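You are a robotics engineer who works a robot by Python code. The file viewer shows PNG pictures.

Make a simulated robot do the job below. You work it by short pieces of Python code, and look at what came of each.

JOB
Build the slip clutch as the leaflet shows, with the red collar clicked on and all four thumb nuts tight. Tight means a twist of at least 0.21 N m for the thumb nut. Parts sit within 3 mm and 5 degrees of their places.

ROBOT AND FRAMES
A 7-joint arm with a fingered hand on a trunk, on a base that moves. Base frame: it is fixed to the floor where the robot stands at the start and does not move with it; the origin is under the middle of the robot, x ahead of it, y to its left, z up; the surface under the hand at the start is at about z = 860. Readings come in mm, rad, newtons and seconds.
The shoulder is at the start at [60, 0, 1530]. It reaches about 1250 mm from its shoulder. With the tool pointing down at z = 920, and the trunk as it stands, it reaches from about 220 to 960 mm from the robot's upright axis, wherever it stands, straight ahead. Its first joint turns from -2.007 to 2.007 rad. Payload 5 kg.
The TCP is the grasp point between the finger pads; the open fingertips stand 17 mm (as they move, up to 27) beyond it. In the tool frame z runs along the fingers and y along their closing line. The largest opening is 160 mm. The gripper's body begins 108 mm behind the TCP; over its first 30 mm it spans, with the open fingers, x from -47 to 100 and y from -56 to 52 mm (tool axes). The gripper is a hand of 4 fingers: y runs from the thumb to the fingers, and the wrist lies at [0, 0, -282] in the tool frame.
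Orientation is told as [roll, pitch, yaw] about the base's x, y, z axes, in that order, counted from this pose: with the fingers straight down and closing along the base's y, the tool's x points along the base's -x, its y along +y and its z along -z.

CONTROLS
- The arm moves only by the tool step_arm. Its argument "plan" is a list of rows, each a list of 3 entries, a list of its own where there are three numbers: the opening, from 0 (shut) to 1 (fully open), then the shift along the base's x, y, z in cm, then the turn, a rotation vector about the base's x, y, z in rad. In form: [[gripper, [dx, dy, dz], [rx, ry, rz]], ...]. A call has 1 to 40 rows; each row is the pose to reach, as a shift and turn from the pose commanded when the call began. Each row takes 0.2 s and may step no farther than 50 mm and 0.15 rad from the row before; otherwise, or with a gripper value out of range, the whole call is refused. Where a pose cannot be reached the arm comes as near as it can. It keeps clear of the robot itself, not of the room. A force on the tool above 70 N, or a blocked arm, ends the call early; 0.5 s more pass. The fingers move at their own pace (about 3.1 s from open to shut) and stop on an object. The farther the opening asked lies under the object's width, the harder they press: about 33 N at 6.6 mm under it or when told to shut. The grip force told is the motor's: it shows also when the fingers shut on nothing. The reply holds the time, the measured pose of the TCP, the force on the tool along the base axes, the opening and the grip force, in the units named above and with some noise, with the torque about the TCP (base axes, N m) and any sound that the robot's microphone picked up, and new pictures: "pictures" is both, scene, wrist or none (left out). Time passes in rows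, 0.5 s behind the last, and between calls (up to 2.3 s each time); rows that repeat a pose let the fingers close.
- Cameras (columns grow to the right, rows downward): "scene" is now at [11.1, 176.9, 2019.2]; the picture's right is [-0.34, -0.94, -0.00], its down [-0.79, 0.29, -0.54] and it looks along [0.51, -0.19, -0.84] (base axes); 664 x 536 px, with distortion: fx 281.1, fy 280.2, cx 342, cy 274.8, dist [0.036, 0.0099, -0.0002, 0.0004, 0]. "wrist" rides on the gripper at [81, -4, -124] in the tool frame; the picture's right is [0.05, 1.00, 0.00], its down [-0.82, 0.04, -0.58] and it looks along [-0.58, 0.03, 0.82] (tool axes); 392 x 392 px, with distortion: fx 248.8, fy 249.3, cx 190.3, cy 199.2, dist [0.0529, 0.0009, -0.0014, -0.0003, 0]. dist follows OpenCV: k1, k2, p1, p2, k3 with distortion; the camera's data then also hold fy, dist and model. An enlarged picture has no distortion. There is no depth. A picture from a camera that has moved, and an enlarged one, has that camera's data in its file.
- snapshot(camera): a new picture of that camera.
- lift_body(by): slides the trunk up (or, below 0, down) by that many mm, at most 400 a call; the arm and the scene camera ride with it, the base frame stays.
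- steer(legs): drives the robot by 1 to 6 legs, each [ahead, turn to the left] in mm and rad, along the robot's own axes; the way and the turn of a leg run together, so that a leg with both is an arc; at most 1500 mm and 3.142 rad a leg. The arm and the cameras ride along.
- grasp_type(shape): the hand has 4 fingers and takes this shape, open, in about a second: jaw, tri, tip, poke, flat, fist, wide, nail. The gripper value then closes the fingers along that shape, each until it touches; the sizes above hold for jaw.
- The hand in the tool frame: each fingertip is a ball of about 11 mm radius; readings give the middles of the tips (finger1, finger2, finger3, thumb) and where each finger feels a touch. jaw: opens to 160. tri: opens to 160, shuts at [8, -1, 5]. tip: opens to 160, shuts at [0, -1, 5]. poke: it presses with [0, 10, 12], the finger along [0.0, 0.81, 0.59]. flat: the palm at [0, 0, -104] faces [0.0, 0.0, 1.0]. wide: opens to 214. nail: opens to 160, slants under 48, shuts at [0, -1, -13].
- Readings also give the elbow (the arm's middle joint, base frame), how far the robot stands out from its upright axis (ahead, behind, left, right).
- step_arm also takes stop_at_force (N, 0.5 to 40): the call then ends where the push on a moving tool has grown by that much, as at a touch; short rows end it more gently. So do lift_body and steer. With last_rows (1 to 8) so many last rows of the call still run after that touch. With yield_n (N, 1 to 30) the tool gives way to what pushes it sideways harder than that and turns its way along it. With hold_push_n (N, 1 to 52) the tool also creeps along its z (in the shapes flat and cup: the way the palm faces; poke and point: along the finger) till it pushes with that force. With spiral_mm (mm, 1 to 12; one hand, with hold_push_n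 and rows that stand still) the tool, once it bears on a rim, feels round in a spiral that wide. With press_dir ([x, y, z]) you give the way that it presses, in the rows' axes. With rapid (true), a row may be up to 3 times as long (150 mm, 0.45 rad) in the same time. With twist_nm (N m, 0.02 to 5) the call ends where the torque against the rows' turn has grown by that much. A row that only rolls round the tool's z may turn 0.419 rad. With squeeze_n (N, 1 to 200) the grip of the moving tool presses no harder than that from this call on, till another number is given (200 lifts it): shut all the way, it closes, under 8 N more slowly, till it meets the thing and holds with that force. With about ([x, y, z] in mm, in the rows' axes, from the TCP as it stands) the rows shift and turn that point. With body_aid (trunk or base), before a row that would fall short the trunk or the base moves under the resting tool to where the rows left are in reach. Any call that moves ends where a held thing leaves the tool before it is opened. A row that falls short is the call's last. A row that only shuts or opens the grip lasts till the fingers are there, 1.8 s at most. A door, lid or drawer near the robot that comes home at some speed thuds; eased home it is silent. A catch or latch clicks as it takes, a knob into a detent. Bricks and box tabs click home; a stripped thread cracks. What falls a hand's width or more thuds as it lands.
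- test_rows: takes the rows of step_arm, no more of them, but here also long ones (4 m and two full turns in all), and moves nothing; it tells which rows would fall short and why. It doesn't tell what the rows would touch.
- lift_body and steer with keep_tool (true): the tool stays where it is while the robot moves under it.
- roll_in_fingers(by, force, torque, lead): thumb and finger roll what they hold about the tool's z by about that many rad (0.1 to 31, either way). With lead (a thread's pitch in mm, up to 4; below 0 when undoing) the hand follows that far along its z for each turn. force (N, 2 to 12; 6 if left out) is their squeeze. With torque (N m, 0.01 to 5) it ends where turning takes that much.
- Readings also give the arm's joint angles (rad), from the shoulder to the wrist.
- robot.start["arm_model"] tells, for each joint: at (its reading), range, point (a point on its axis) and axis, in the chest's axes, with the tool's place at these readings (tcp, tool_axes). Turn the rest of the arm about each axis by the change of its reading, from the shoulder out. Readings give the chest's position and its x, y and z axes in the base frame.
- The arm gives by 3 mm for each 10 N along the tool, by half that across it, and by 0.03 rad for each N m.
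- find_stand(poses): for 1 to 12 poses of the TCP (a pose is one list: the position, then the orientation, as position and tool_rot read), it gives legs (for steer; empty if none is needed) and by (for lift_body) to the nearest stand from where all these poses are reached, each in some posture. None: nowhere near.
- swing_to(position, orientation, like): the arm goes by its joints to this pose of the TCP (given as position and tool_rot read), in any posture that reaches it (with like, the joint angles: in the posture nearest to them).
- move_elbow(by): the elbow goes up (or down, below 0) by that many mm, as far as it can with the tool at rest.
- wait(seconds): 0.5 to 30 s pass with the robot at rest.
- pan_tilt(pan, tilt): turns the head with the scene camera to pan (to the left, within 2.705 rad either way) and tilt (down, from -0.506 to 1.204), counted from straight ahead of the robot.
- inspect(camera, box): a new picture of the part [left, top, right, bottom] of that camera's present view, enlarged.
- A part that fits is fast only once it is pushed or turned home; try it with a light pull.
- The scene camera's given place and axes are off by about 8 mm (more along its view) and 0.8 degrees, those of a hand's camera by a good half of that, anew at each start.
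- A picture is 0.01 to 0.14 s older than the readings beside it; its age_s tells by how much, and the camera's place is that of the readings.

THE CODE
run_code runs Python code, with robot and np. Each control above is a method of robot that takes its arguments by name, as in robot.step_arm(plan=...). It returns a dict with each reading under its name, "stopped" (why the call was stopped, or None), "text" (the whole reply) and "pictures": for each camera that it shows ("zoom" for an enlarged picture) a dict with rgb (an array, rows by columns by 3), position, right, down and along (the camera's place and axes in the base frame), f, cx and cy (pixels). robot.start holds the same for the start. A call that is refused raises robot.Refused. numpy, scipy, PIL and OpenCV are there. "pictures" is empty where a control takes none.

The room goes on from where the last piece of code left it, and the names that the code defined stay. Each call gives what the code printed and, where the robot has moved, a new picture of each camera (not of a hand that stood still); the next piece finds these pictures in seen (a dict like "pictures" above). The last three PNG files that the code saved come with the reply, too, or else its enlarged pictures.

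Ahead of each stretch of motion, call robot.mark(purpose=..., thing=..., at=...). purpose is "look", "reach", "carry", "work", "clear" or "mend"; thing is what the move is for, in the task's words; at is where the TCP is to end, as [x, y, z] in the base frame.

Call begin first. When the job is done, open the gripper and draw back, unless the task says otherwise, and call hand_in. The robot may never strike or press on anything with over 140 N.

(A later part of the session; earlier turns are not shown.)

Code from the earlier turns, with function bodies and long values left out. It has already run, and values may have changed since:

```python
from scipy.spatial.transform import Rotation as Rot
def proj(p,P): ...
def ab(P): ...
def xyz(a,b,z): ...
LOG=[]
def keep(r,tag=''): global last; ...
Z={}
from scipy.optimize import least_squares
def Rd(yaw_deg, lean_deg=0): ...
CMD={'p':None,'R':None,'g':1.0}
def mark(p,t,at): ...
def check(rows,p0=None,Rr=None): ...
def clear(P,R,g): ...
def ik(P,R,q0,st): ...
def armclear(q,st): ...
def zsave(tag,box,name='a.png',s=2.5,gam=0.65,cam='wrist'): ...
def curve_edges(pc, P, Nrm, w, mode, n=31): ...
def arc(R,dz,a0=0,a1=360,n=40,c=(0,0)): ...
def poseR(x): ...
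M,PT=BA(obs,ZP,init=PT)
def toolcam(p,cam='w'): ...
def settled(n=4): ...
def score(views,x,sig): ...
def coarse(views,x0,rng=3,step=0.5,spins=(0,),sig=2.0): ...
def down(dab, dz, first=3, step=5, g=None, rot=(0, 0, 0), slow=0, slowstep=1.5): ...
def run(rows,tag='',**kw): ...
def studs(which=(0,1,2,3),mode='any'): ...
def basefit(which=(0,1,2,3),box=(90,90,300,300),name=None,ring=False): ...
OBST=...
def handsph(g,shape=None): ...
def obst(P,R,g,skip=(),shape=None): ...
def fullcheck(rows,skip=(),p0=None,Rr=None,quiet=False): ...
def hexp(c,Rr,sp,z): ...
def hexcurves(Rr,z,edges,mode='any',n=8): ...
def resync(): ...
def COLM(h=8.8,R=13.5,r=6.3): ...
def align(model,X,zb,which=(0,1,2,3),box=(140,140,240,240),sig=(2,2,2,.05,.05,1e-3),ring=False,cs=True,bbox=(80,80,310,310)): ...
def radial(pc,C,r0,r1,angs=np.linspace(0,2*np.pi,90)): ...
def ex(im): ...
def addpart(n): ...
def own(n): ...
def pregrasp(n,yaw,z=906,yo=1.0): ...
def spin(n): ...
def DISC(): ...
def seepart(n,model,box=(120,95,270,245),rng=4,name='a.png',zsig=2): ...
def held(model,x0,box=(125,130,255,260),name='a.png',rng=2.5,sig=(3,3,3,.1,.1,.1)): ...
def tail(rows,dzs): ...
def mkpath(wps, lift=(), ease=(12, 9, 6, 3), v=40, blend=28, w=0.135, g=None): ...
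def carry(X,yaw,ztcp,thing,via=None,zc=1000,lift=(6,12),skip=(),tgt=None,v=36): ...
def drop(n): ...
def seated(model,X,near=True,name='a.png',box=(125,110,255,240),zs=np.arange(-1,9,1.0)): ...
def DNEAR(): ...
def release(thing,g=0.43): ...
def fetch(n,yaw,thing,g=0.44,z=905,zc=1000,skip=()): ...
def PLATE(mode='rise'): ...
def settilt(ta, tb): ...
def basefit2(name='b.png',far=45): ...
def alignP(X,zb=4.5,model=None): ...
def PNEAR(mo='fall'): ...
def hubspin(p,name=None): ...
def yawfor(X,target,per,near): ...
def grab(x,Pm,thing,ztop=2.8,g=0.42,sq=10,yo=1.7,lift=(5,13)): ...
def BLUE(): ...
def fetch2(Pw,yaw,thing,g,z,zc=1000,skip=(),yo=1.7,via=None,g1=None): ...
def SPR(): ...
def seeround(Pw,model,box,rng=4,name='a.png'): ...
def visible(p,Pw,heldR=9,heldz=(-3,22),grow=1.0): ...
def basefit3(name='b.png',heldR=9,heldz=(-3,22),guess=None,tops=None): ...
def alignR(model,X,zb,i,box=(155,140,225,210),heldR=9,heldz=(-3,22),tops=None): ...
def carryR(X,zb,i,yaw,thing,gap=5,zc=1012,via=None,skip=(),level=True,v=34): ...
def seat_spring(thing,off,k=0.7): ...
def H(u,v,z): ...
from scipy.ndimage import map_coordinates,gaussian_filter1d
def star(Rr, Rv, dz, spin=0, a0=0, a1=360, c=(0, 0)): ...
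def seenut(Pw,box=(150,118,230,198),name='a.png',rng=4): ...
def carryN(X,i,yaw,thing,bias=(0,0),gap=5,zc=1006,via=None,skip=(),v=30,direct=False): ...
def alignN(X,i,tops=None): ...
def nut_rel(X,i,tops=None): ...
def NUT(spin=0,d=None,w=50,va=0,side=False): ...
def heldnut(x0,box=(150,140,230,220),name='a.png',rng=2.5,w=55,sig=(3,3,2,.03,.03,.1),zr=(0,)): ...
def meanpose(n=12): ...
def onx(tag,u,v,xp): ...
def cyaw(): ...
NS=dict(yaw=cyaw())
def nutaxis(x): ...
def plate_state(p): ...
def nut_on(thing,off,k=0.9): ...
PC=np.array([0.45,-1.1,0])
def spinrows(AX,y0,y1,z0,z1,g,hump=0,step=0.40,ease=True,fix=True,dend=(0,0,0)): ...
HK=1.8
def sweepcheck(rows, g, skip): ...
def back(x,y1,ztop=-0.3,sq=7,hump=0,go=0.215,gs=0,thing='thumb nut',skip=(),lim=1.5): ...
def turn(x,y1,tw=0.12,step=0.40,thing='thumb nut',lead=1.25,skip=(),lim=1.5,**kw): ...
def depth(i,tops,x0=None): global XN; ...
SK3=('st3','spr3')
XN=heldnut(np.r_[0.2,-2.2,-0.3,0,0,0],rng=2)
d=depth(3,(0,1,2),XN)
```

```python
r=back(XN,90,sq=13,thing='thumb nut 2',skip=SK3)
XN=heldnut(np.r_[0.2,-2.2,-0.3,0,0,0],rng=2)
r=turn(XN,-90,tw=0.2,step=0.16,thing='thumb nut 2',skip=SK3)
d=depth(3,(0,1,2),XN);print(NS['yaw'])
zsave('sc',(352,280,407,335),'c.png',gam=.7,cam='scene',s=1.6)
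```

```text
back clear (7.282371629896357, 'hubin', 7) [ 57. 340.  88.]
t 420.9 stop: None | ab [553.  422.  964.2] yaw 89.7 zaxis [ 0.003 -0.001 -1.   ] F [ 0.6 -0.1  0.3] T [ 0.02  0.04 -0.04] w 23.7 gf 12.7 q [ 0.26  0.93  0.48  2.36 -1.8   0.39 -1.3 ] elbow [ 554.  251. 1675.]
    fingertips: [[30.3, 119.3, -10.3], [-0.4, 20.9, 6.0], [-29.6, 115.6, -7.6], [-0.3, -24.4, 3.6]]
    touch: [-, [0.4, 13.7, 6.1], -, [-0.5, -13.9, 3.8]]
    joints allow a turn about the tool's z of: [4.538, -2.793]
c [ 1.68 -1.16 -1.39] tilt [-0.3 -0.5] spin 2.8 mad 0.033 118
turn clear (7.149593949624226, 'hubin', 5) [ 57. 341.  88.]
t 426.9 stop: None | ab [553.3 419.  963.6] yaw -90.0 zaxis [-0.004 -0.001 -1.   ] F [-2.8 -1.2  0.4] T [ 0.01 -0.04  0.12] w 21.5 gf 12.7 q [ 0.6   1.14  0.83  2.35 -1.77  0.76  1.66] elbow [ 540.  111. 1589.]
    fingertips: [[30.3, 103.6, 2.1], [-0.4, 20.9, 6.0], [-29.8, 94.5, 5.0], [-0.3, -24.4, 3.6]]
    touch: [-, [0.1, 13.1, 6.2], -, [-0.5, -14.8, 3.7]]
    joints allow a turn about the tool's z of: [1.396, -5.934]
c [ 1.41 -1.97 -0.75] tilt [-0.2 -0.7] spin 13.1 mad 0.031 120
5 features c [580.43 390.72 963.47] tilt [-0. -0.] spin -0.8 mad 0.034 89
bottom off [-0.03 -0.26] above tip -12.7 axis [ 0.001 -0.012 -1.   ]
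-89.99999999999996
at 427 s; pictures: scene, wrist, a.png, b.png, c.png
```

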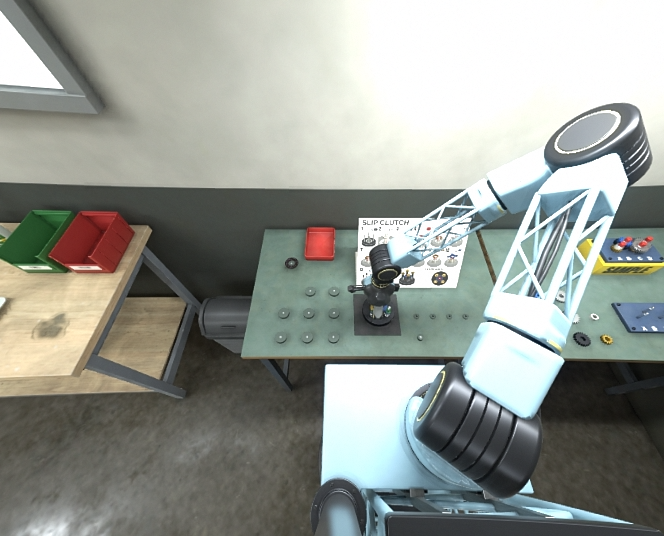

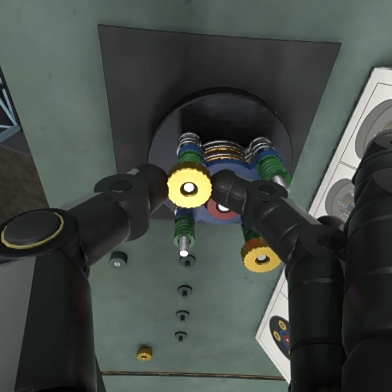

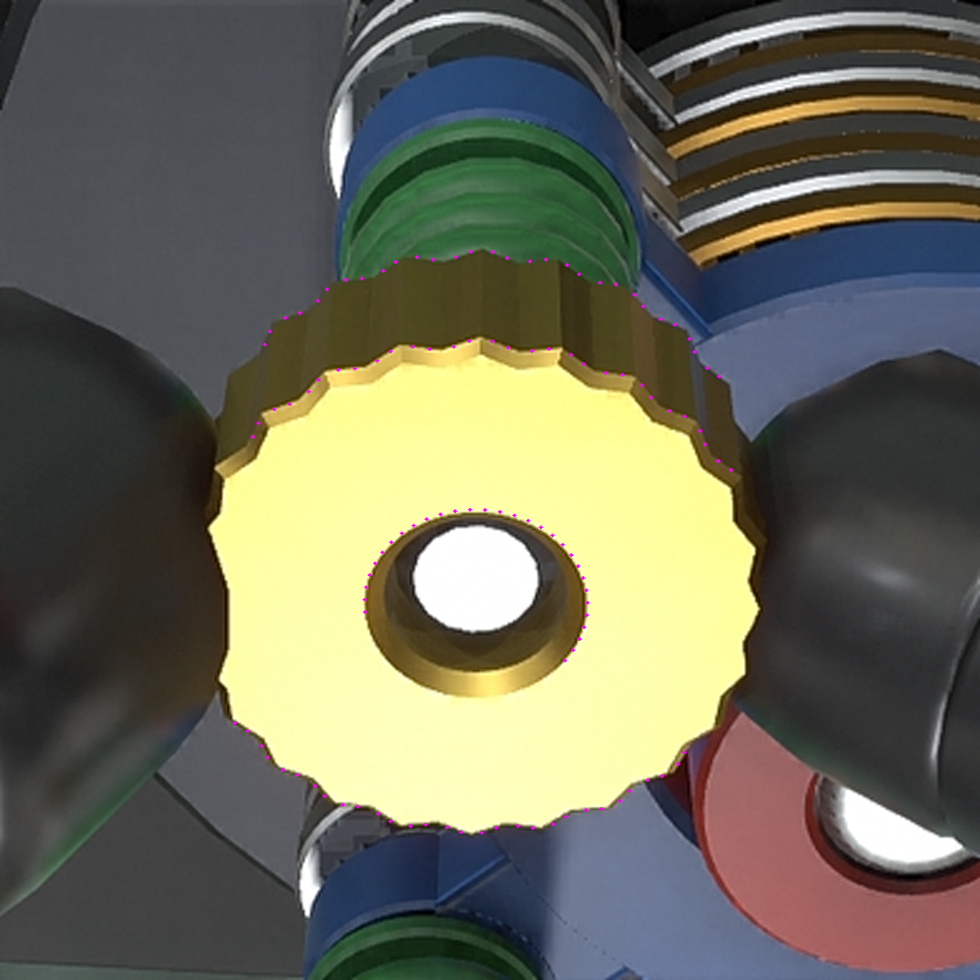

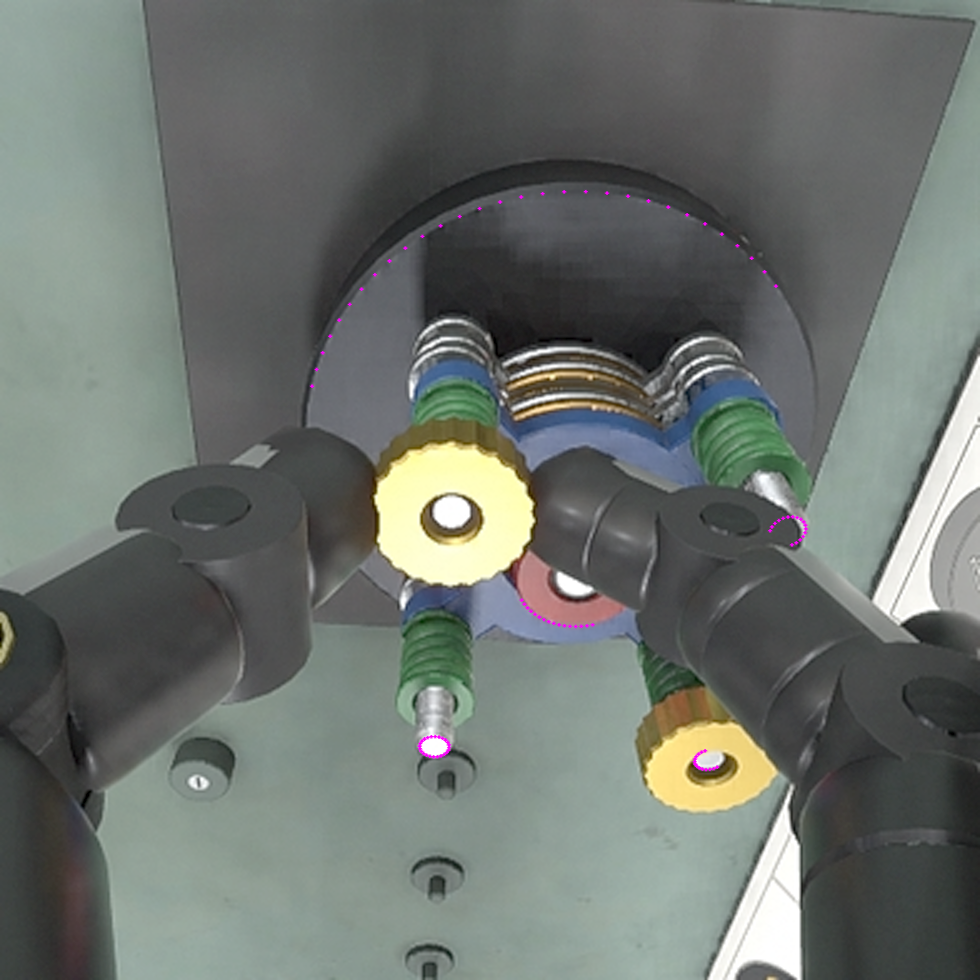

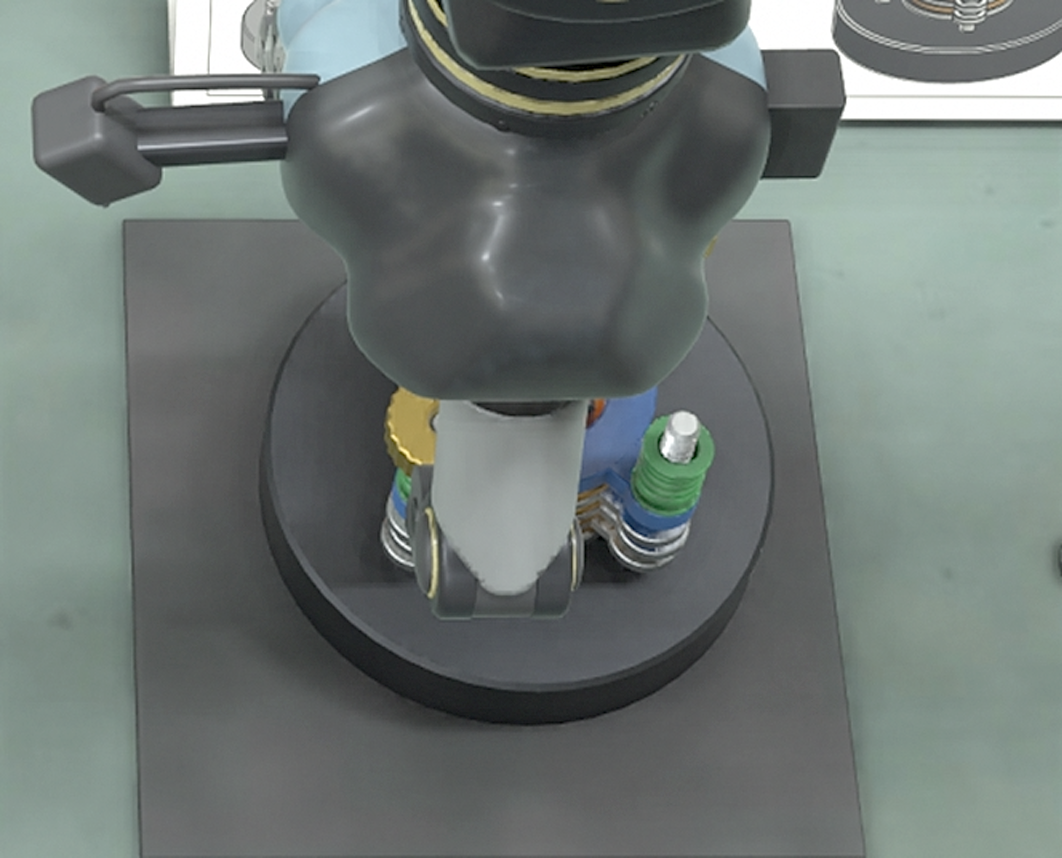

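```python
def tipdepth(x,p=None):
    # how far the stud's tip lies under the nut's top face
    tc=toolcam(p or Z['held']);R=poseR(x);best=[]
    for dz in np.arange(-3,6,0.1):
        m=[(*arc(2.98,dz,100,260,20),'any')];best.append((score([(tc,m)],x,1.0),dz))
    dz=max(best)[1];P,N=arc(2.98,dz,0,360,36) if dz<2.6 else arc(2.98,dz,100,260,20)
    for w in(.4,.25):
        Pw=x[:3]+P@R.T;e,ok=curve_edges(tc,Pw,N@R.T,w,'any')
        def f(v):
            Q=x[:3]+(P*[v[2],v[2],1]+[0,v[1],v[0]])@R.T;u=proj(tc,Q);n=proj(tc,Q+0.1*N@R.T)-u;n/=np.linalg.norm(n,axis=1)[:,None];return ((u-e)*n).sum(1)[ok]
        s=least_squares(lambda v:np.r_[f(v),(v[2]-1)/(0.02 if dz<2.6 else 1e-4)],[0,0,1],loss='soft_l1',f_scale=.3);P=P+[0,s.x[1],s.x[0]]
    return round(float(P[0,2]),2)
print('tip under top',tipdepth(XN))
zsave('e1',(165,115,225,175),'a.png',gam=.55)
zsave('e2',(225,205,295,275),'b.png',gam=.55)
zsave('e3',(190,125,290,225),'c.png',gam=.55)
```

```text
tip under top 2.35
at 427 s; pictures: a.png, b.png, c.png
```

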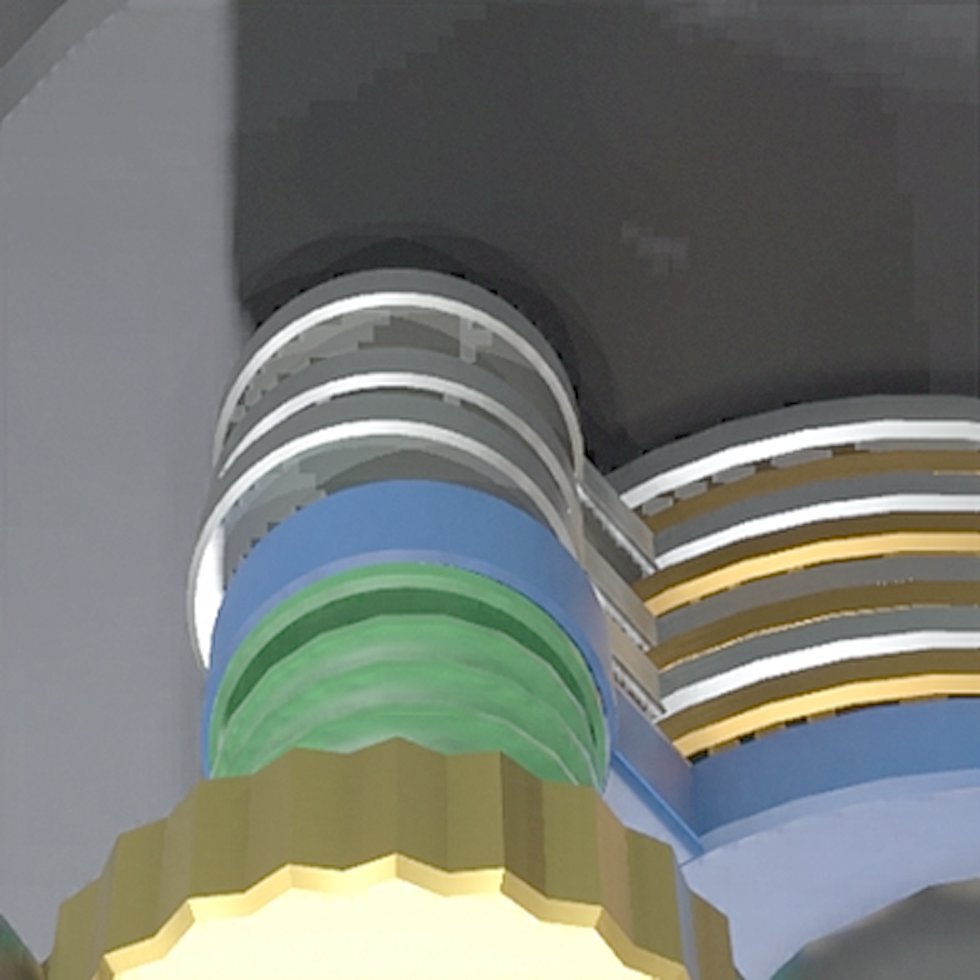

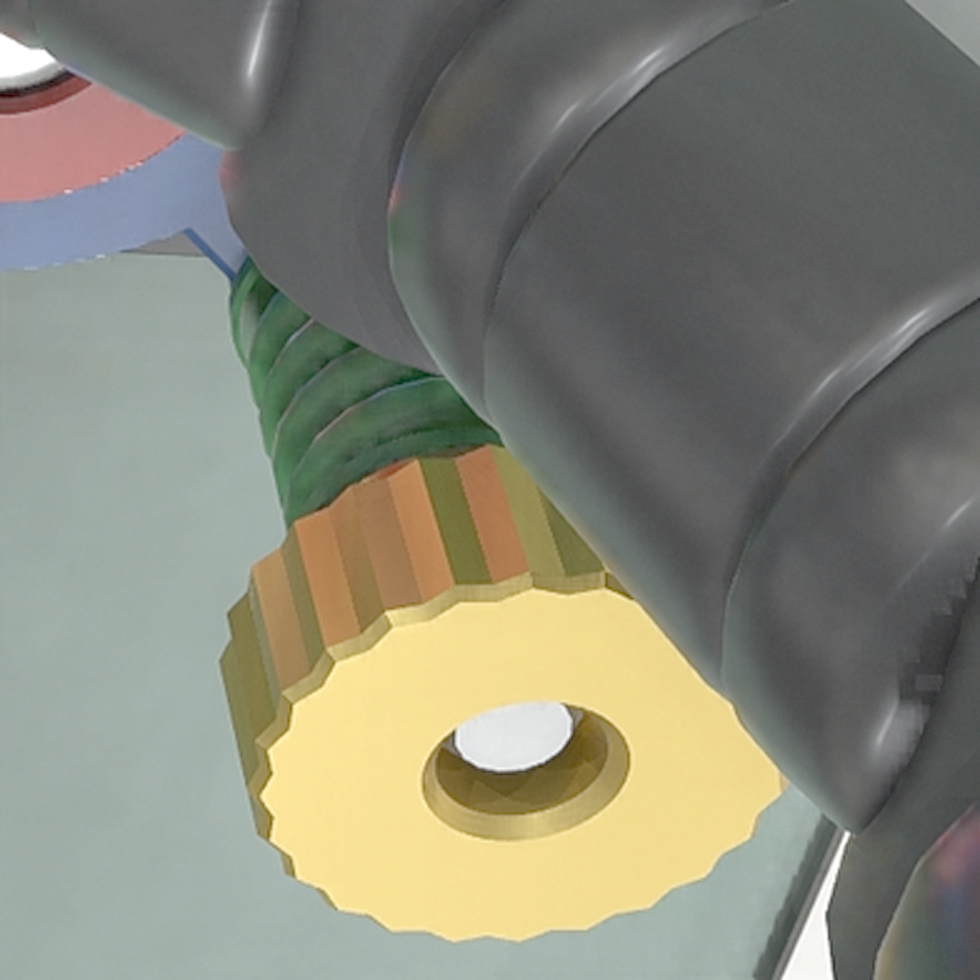

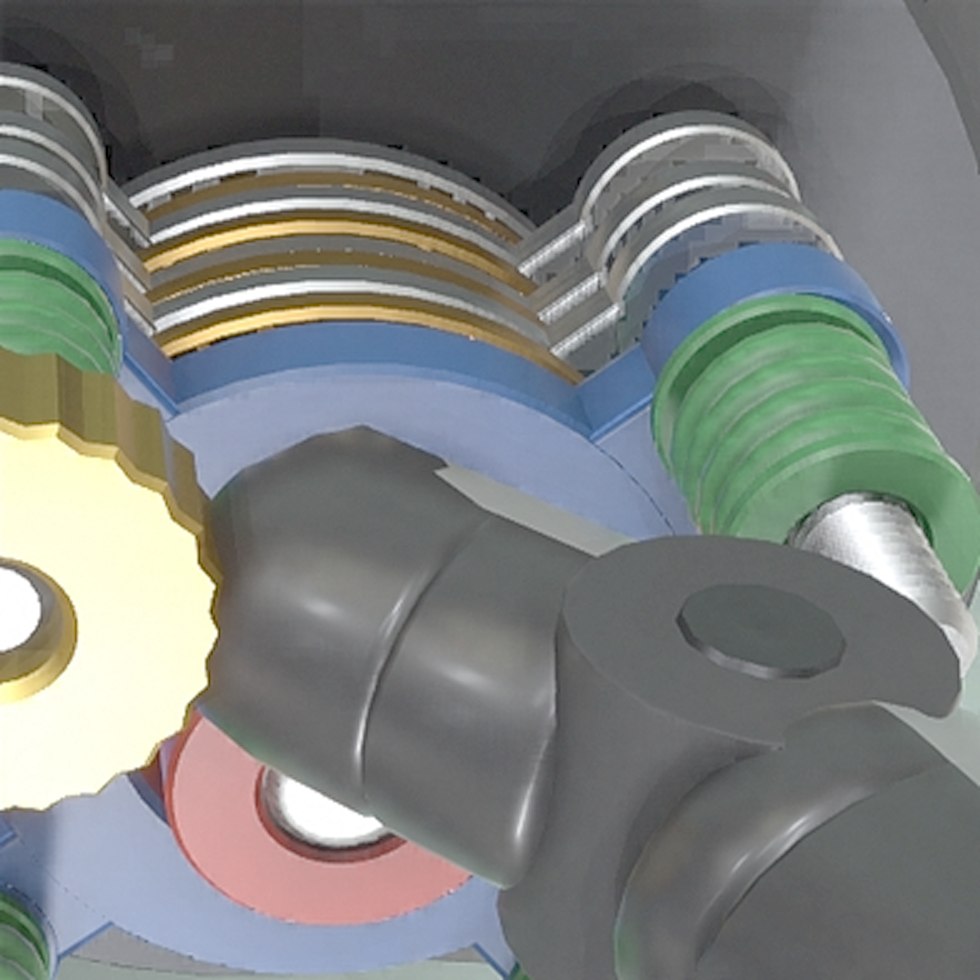

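```python
def rep(tag=''):
    global XN
    XN=heldnut(np.r_[0.5,-2.0,-0.5,0,0,0],rng=2);t=tipdepth(XN);y=cyaw()
    print(tag,'tip under top',t,'nut angle mod 15: %.1f'%((np.degrees(XN[5])-y)%15),'Tz %.3f'%last['wrist_torque'][2]);return t
rep('before')
r=back(XN,45,sq=24,thing='thumb nut 2',skip=SK3)
rep('gripped')
r=turn(XN,-45,tw=0.24,step=0.10,thing='thumb nut 2',skip=SK3)
rep('turned');print(NS['yaw'])
zsave('e1',(165,115,225,175),'b.png',gam=.55)
```

```text
c [ 1.37 -1.97 -0.68] tilt [-0.1 -0.7] spin 13.1 mad 0.034 120
before tip under top 2.34 nut angle mod 15: 13.1 Tz 0.120
back clear (6.982581059606151, 'hubin', 6) [ 57. 341.  88.]
t 431.6 stop: None | ab [552.5 423.2 963.3] yaw 44.8 zaxis [ 0.003 -0.001 -1.   ] F [ 3.2 -0.4  0.4] T [ 0.05 -0.    0.02] w 22.9 gf 24.5 q [ 0.38  0.98  0.6   2.36 -1.78  0.5  -0.58] elbow [ 553.  204. 1653.]
    fingertips: [[30.5, 109.4, -3.6], [0.0, 18.6, 5.7], [-30.5, 108.7, -2.7], [0.0, -24.5, 3.4]]
    touch: [-, [1.9, 12.0, 5.9], -, [1.6, -16.7, 3.9]]
    joints allow a turn about the tool's z of: [3.84, -3.665]
c [ 2.07 -2.49 -1.23] tilt [ 0.2 -0.3] spin 12.2 mad 0.038 118
gripped tip under top 2.29 nut angle mod 15: 12.2 Tz 0.020
turn clear (7.106382981421891, 'hubin', 1) [ 75. 361.  88.]
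t 434.9 stop: stopped in row 11: the torque grew by the amount asked; the commanded pose is now the measured one | ab [550.6 420.6 963. ] yaw -2.4 zaxis [-0.005  0.007 -1.   ] F [-3.1 -0.8  1.1] T [ 0.06 -0.01  0.04] w 22.0 gf 24.4 q [ 0.47  1.04  0.69  2.36 -1.78  0.59  0.2 ] elbow [ 550.  164. 1634.]
    fingertips: [[30.5, 93.7, 4.0], [0.0, 20.1, 5.9], [-30.7, 93.8, 4.7], [-0.5, -23.4, 4.0]]
    touch: [-, [-1.0, 13.8, 6.2], -, [-1.7, -15.3, 3.6]]
    joints allow a turn about the tool's z of: [2.967, -4.363]
    stopped in row 11: the torque grew by the amount asked; the commanded pose is now the measured one
c [-1.48 -2.17 -1.23] tilt [ 0.3 -0.5] spin 9.1 mad 0.078 63
turned tip under top -1.44 nut angle mod 15: 11.5 Tz 0.040
-2.351132336717491
at 435 s; pictures: scene, wrist, a.png, b.png
```

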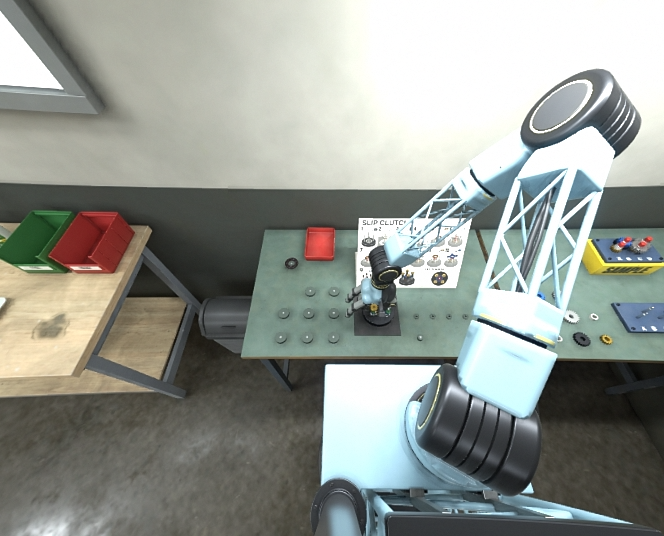

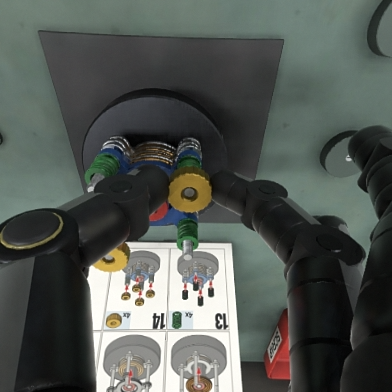

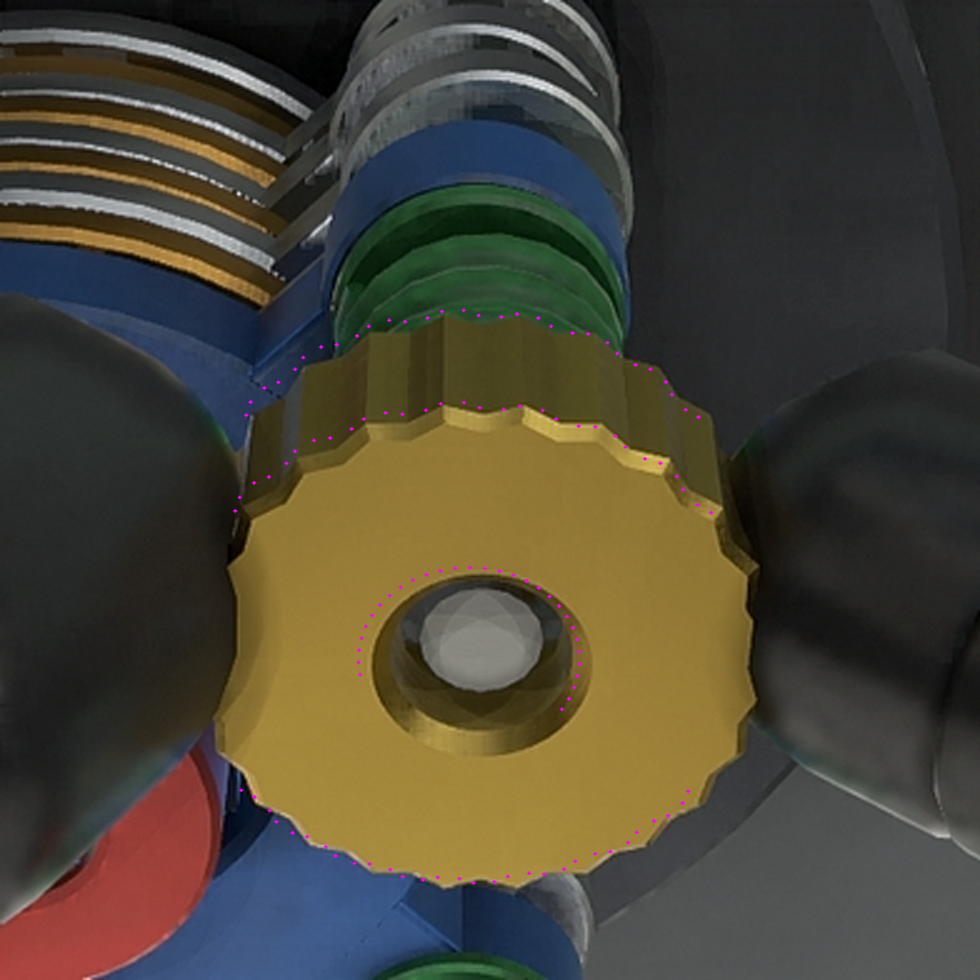

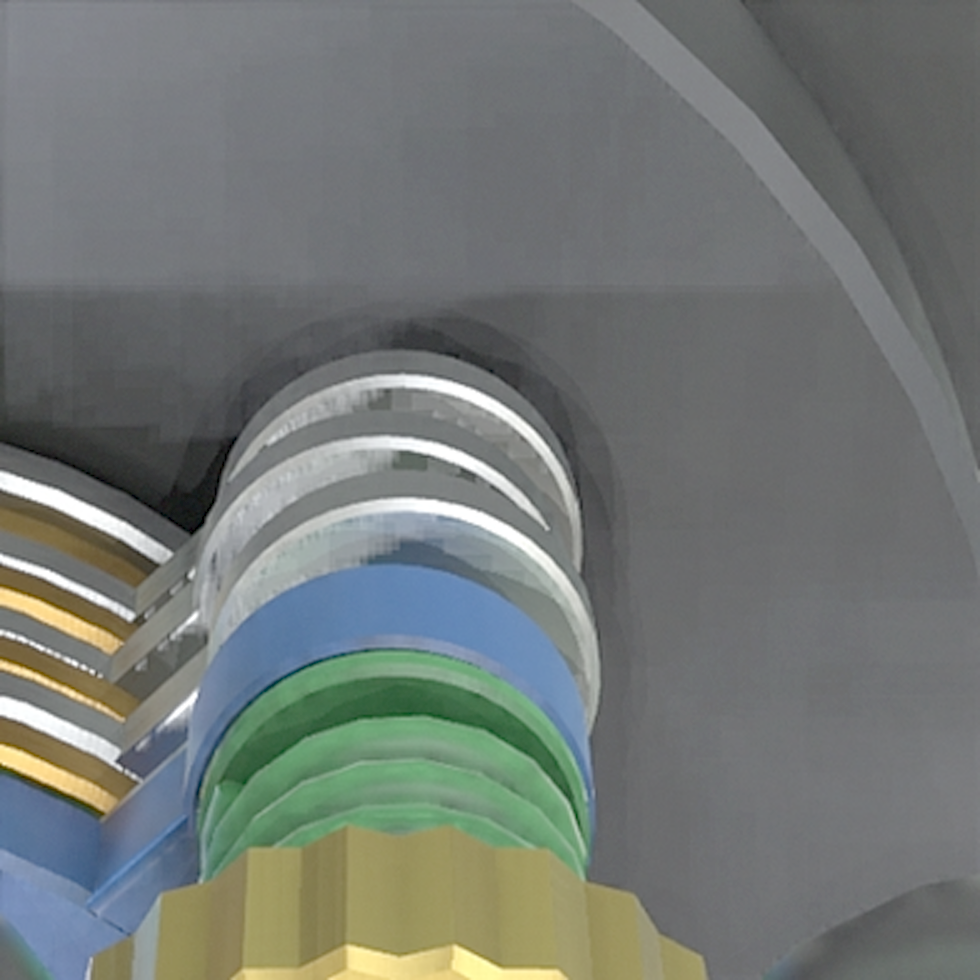

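```python
XN=heldnut(np.r_[-1.8,-1.6,-1.2,0,0,0],rng=1.5);print(tipdepth(XN),(np.degrees(XN[5])-cyaw())%15)
print(r['text'])
zsave('e4',(70,120,250,300),'b.png',gam=.55)
```

```text
c [-1.88 -1.51 -0.96] tilt [ 0.6 -0.8] spin 5.2 mad 0.04 119
2.22 7.595089439062205
time_s: 434.9
position: [691.7, 41.1, 963.0]
tool_rot: [0.007, 0.005, -0.634]
wrist_force: [-3.0, 1.1, 1.1]
wrist_torque: [0.05, -0.04, 0.04]
grip_width: 22.0
gripper_force: 24.4
shape: tip
fingertips: [[30.5, 93.7, 4.0], [0.0, 20.1, 5.9], [-30.7, 93.8, 4.7], [-0.5, -23.4, 4.0]]
touch: [-, [-1.0, 13.8, 6.2], -, [-1.7, -15.3, 3.6]]
joint angles: [0.468, 1.038, 0.688, 2.36, -1.775, 0.586, 0.195]
elbow: [548.1, -171.2, 1633.5]
joints allow a turn about the tool's z of: [2.967, -4.363]
trunk travel left (down, up): [-763.0, 227.0]
robot x, y, heading: [267.0, 245.8, -0.61]
stands out: [559.0, 310.0, 350.0, 350.0]
chest position: [263.4, 244.9, 1407.5]
chest axes: [[0.8197, -0.5728, 0.0001], [0.5728, 0.8197, 0.0], [-0.0001, 0.0001, 1.0]]
head pan, tilt: [0.0, 0.997]
stopped in row 11: the torque grew by the amount asked; the commanded pose is now the measured one
at 435 s; pictures: a.png, b.png
```

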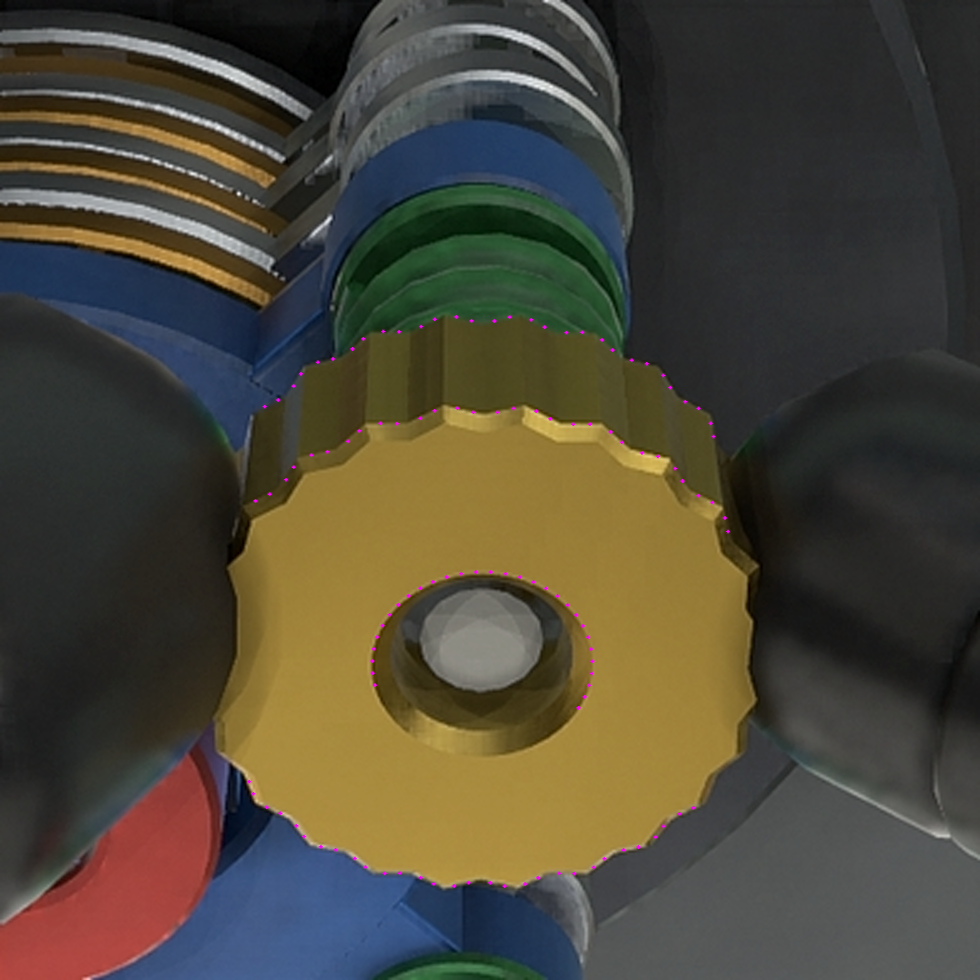

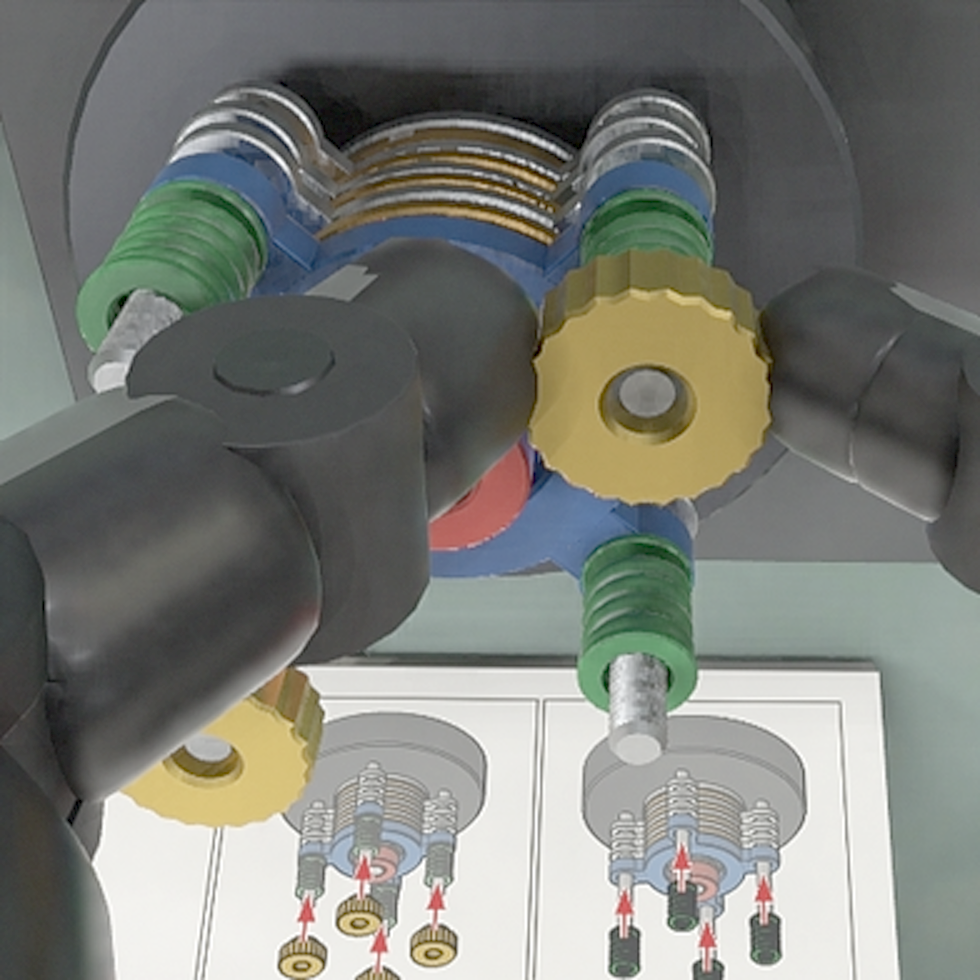

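```python
for t,r_ in LOG[:22]:
    if 'position' in r_: print(t,r_['time_s'],ab(r_['position']).round(0),r_['tool_rot'],np.round(r_['joint angles'],2),ab(r_['elbow']).round(0),r_['chest position'][2],r_['shape'])
```

```text
start 0.0 [ 598.  -43. 1132.] [0.0, 0.002, -0.001] [ 0.85  0.81  0.14  2.07 -0.36  0.28 -1.98] [ 428.  -56. 1844.] 1530.8 jaw
drive1 4.5 [ 548.  725. 1132.] [0.001, 0.0, 0.749] [ 0.85  0.81  0.14  2.07 -0.36  0.29 -1.98] [ 436.  602. 1845.] 1529.5 jaw
drive2 8.3 [ 545.  -27. 1131.] [0.002, 0.001, -0.61] [ 0.85  0.81  0.14  2.07 -0.36  0.28 -1.98] [ 395.   58. 1844.] 1529.5 jaw
head 9.5 [ 545.  -27. 1131.] [0.001, 0.0, -0.609] [ 0.85  0.81  0.14  2.07 -0.36  0.28 -1.98] [ 397.   55. 1844.] 1529.5 jaw
lift 14.2 [ 545.  -28. 1131.] [0.001, 0.0, -0.613] [ 1.04  0.34  0.36  2.04 -0.17  0.78 -2.15] [ 257.  178. 1712.] 1252.8 jaw
nail 15.1 [ 545.  -27. 1131.] [-0.001, 0.001, -0.611] [ 1.04  0.34  0.36  2.04 -0.17  0.78 -2.15] [ 257.  178. 1712.] 1252.8 nail
w_way 17.9 [ 897.  -70. 1007.] [0.004, -0.001, 0.666] [ 0.79  1.09  0.64  1.09 -0.62  1.14 -3.02] [ 477.   34. 1449.] 1249.9 nail
w_pre 20.8 [951.  71. 905.] [0.002, -0.036, -0.59] [ 0.51  1.12  0.38  1.16 -0.42  0.9  -1.67] [ 552.  127. 1432.] 1248.5 nail
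w_pre2 23.0 [909. 149. 880.] [0.001, -0.005, -0.978] [ 0.4   1.04  0.27  1.38 -0.34  0.76 -1.22] [ 558.  176. 1463.] 1248.5 nail
w_down 25.5 [911. 151. 859.] [0.004, -0.005, -0.975] [ 0.4   1.07  0.26  1.36 -0.34  0.74 -1.22] [ 565.  174. 1454.] 1248.4 nail
w_shut 27.5 [910. 152. 860.] [0.019, -0.004, -0.976] [ 0.41  1.08  0.27  1.36 -0.33  0.74 -1.23] [ 566.  174. 1450.] 1248.5 nail
w_lift 29.0 [911. 150. 896.] [0.003, -0.002, -0.976] [ 0.4   1.02  0.28  1.37 -0.33  0.79 -1.23] [ 555.  179. 1473.] 1248.5 nail
w_carry 34.7 [579. 392. 981.] [-0.022, 0.008, -0.607] [ 0.18  0.46  0.34  2.37 -0.45  0.39 -1.02] [ 395.  314. 1677.] 1248.5 nail
w_over 35.9 [581. 391. 944.] [0.003, -0.008, -0.606] [ 0.12  0.53  0.26  2.38 -0.51  0.27 -0.98] [ 428.  319. 1659.] 1248.5 nail
w_slide 37.5 [583. 393. 928.] [0.002, -0.008, -0.604] [ 0.09  0.57  0.23  2.37 -0.53  0.24 -0.96] [ 442.  326. 1646.] 1248.5 nail
w_slide2 38.6 [579. 392. 926.] [0.002, -0.008, -0.604] [ 0.08  0.57  0.22  2.38 -0.53  0.23 -0.95] [ 445.  329. 1646.] 1248.5 nail
w_slide3 41.0 [580. 391. 894.] [0.002, -0.008, -0.604] [ 0.02  0.64  0.14  2.37 -0.56  0.16 -0.92] [ 474.  345. 1622.] 1248.5 nail
w_open 42.9 [580. 391. 894.] [0.002, -0.008, -0.604] [ 0.02  0.64  0.14  2.37 -0.56  0.16 -0.92] [ 473.  344. 1625.] 1248.5 nail
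hub_pre 46.7 [579. -63. 916.] [0.0, 0.001, -1.848] [ 0.81  0.73  0.09  1.97 -0.13  0.45 -0.96] [ 387.   81. 1593.] 1248.5 nail
hub_grip 49.0 [581. -64. 876.] [0.0, 0.001, -1.848] [ 0.8   0.8   0.08  1.95 -0.14  0.4  -0.94] [ 408.   71. 1564.] 1248.4 nail
hub_carry 52.8 [581. 394. 960.] [0.002, 0.006, -0.604] [ 0.18  0.51  0.34  2.37 -0.5   0.34 -0.98] [ 414.  309. 1666.] 1248.5 nail
hub_down 57.1 [581. 393. 906.] [0.002, 0.006, -0.606] [ 0.07  0.62  0.2   2.36 -0.58  0.21 -0.91] [ 465.  334. 1629.] 1248.5 nail
at 435 s; pictures: none, as the robot has not moved
```

```python
a,b,_,_=OBST['st3'];OBST['N3']=(a,b,14,965.3);OBST['N1']=OBST['N1'][:3]+(965.6,)
def armrows(rows):
    q=np.array(last['joint angles']);out=[]
    for x in rows:
        q=ik(CMD['p']+np.array(x[1])*10,Rot.from_rotvec(x[2]).as_matrix()@CMD['R'],q,last);out.append(armclear(q,last))
    out=np.array(out);print('forearm/wrist clearance',out[:,:2].min(0).round(0),'at',out[:,:2].argmin(0),'end q',q.round(2));return out[:,:2].min()
R0y=Rd(0);P4=xyz(932.5,321,903);a0=ab(CMD['p'])
wps=[(xyz(a0[0],a0[1],1003),None,0.24),(xyz(640,385,1110),R0y,0.26),(xyz(760,340,1190),R0y,0.28),(xyz(945,321,1190),R0y,0.28),(xyz(955,321,1070),R0y,0.28),(xyz(954,321,965),R0y,0.28),(P4,R0y,0.28)]
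g0=CMD['g'];CMD['g']=0.24
rows4=mkpath(wps,ease=(8,5,3),v=40,blend=30);CMD['g']=g0
print(fullcheck(rows4,('st3','spr3','N3','nut4')));c=check(rows4);print(c.round(0).T);armrows(rows4);print(robot.test_rows(plan=rows4)['text'][:300])
```

```text
rows 25 nearest part 12 st2 (row 0) leaflet/wall/table [13. 14. 26.]
11.896046812971498
rows 25 min clear leaflet/wall/table [13. 14. 26.] at [18 17 24]
[[147. 154. 148. 140. 132. 119. 102.  85.  68.  53.  47.  48.  53.  73.  70.  70.  56.  25.  13.  25.  29.  30.  34.  36.  38.]
 [418. 412. 389. 366. 342. 314. 284. 253. 222. 186. 148. 110.  72.  35.  20.  17.  14.  14.  14.  18.  29.  36.  36.  36.  36.]
 [102. 131. 161. 190. 218. 243. 263. 284. 303. 313. 313. 313. 313. 309. 275. 237. 199. 161. 123.  85.  56.  42.  34.  29.  26.]]
forearm/wrist clearance [54. 55.] at [24 24] end q [ 0.46  1.41  0.79  1.28 -1.11  0.9  -0.99]
every row is in reach
fingertips at the last pose, as now bent (base frame): [[982.0, -160.0, 899.0], [966.0, -238.0, 897.0], [1032.0, -194.0, 898.0], [941.0, -275.0, 899.0]]
at 435 s; pictures: scene, wrist
```

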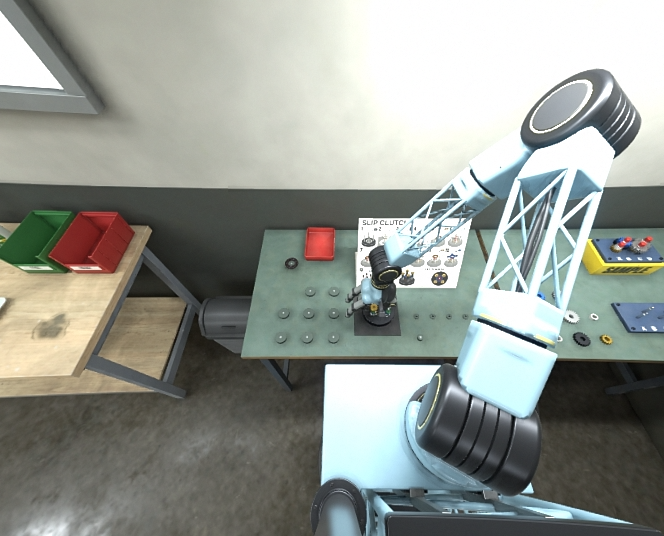

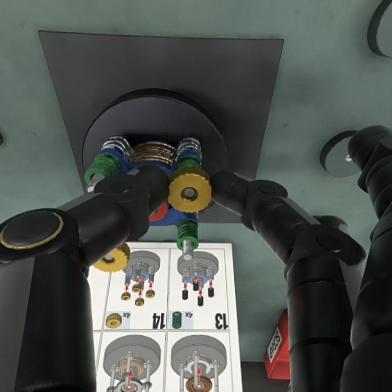

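```python
def retime(rows,speed):
    # same path, with a smooth row length given by speed(clearance)
    V=np.array([[CMD['g'],0,0,0,0,0,0]]+[[g,*s,*r] for g,s,r in rows]);n=len(V)-1
    t=np.linspace(0,n,n*20+1);Q=np.stack([np.interp(t,np.arange(n+1),V[:,k]) for k in range(7)],1)
    c=np.array([min(clear(CMD['p']+q[1:4]*10,Rot.from_rotvec(q[4:]).as_matrix()@CMD['R'],q[0])[:2]) for q in Q])
    seg=np.linalg.norm(np.diff(V[:,1:4],axis=0),axis=1)*10;ln=np.repeat(seg,20)
    f=gaussian_filter1d(np.maximum(1,ln/speed(c[1:])),12);T=np.r_[0,np.cumsum(f)/20];m=int(np.ceil(T[-1]));s=np.linspace(0,T[-1],m+1)[1:]
    Q=np.stack([np.interp(s,T,Q[:,k]) for k in range(7)],1)
    return [[float(q[0]),[float(v) for v in q[1:4]],[float(v) for v in q[4:]]] for q in Q]
r=release('thumb nut 2',g=0.24)
rows4=retime(mkpath(wps,ease=(8,5,3),v=42,blend=30),lambda c:np.clip(c*1.3+5,24,45))
print(len(rows4),np.linalg.norm(np.diff([x[1] for x in rows4],axis=0),axis=1).round(1));ok=fullcheck(rows4,('st3','spr3','N3','nut4'));assert ok>8 and armrows(rows4)>20
mark('reach','thumb nut 3',P4);r=run(rows4,'nut4 pre')
x,Pm=seenut(PT['nut4'],rng=6,box=(145,113,235,203))
```

```text
t 436.4 stop: None | ab [553.2 420.6 962.8] yaw -2.4 zaxis [-0.003  0.007 -1.   ] F [ 0.3  0.6 -0.4] T [0.01 0.01 0.01] w 39.7 gf 0.0 q [ 0.47  1.04  0.69  2.36 -1.78  0.59  0.2 ] elbow [ 552.  167. 1632.]
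    mean force: [-1.13, 0.49, 0.62]
    fingertips: [[30.6, 122.6, -13.0], [-0.2, 30.2, 5.7], [-29.6, 122.5, -13.7], [0.0, -32.0, 3.8]]
    joints allow a turn about the tool's z of: [2.967, -4.363]
27 [3.1 4.  4.  4.  4.  4.  4.  4.  4.  4.  4.  4.  3.4 3.1 2.8 2.6 2.4 2.4 2.4 2.5 2.8 2.8 1.6 0.8 0.5 0.3]
rows 27 nearest part 12 st2 (row 0) leaflet/wall/table [13. 14. 26.]
forearm/wrist clearance [54. 55.] at [26 26] end q [ 0.46  1.41  0.79  1.28 -1.11  0.9  -0.99]
t 442.2 stop: None | ab [933.  323.3 903.9] yaw -0.2 zaxis [ 0.005 -0.002 -1.   ] F [-0.1  0.  -0.6] T [-0.    0.02  0.01] w 44.4 gf 0.0 q [ 0.45  1.41  0.79  1.28 -1.11  0.9  -0.98] elbow [ 600.  151. 1456.]
    fingertips: [[29.6, 119.4, -10.0], [0.2, 33.3, 6.2], [-29.3, 123.7, -14.0], [0.7, -35.4, 3.8]]
    joints allow a turn about the tool's z of: [5.236, -2.094]
c [ 1.13 -2.31 27.35] tilt [-0.1  0.2] spin 10.5 mad 0.048 141
world [932.5 320.7 875.4] tcp [933.5 323.1 902.7]
at 442 s; pictures: scene, wrist, a.png
```

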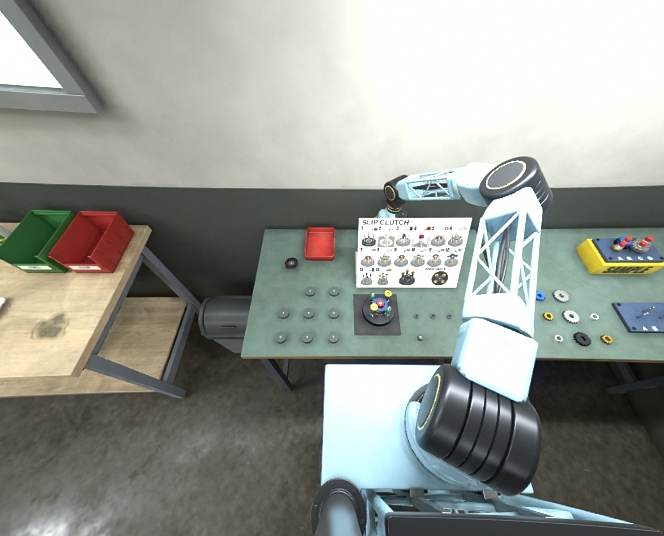

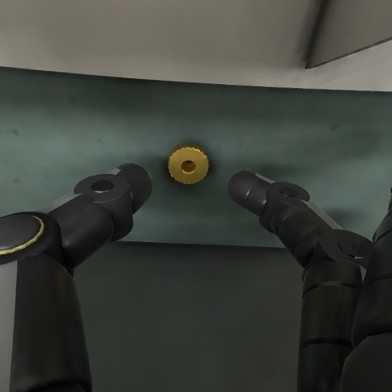

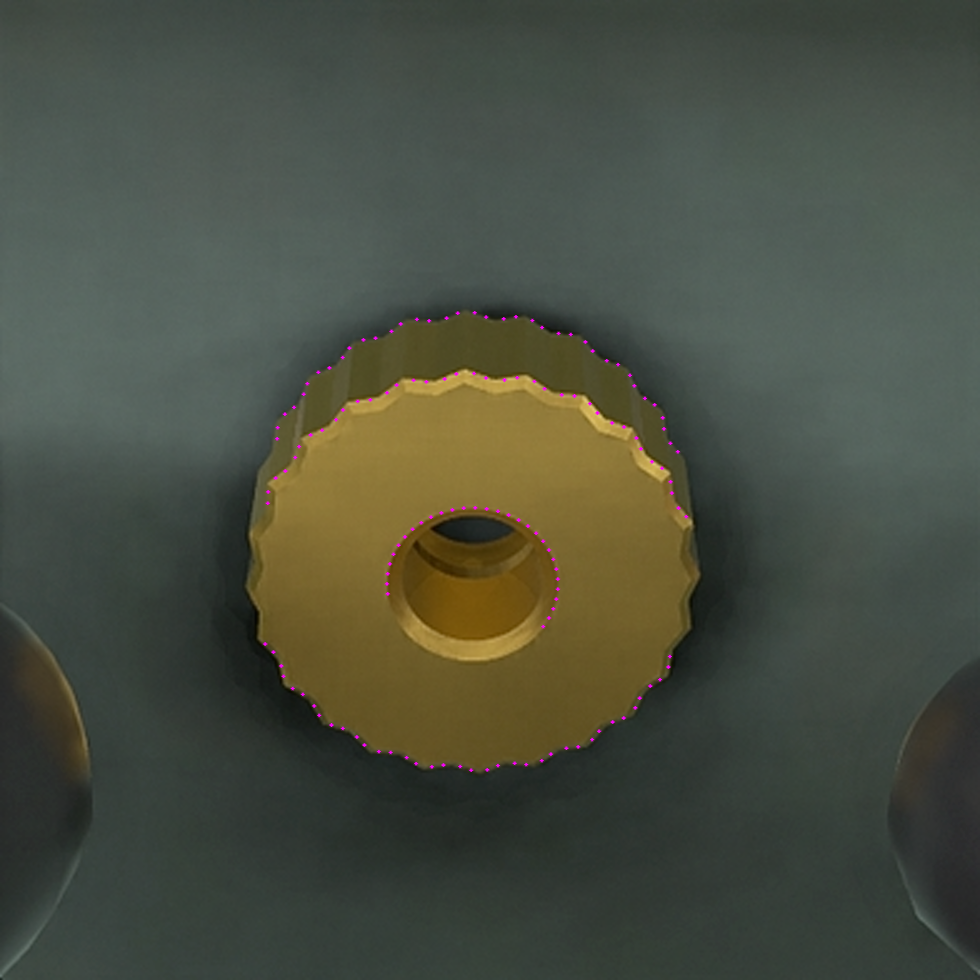

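```python
zsave('sc',(352,280,407,335),'c.png',gam=.7,cam='scene',s=1.6)
r=grab(x,CMD['p']+0.3*(Pm-CMD['p']),'thumb nut 3',ztop=1.8,g=0.235,sq=6,yo=2.0,lift=(4,12))
XN=heldnut(np.r_[0.3,-2.2,2.4,0,0,0])
```

```text
to [931.9 320.9 877.4]
t 444.6 stop: None | ab [934.  321.1 889.9] yaw -0.2 zaxis [ 0.006 -0.004 -1.   ] F [ 0.7 -0.1 -0.9] T [-0.04 -0.01  0.01] w 23.5 gf 3.3 q [ 0.45  1.43  0.79  1.26 -1.12  0.9  -0.98] elbow [ 601.  153. 1444.]
    fingertips: [[29.8, 115.8, -7.2], [-0.1, 23.2, 6.9], [-29.7, 113.7, -7.0], [1.1, -25.3, 4.0]]
    touch: [-, [0.2, 13.7, 6.1], -, [0.8, -14.2, 5.2]]
    joints allow a turn about the tool's z of: [5.061, -2.094]
c [ 1.92 -0.78  3.45] tilt [ 0.8 -1.2] spin 9.7 mad 0.034 117
at 445 s; pictures: scene, wrist, c.png, a.png
```

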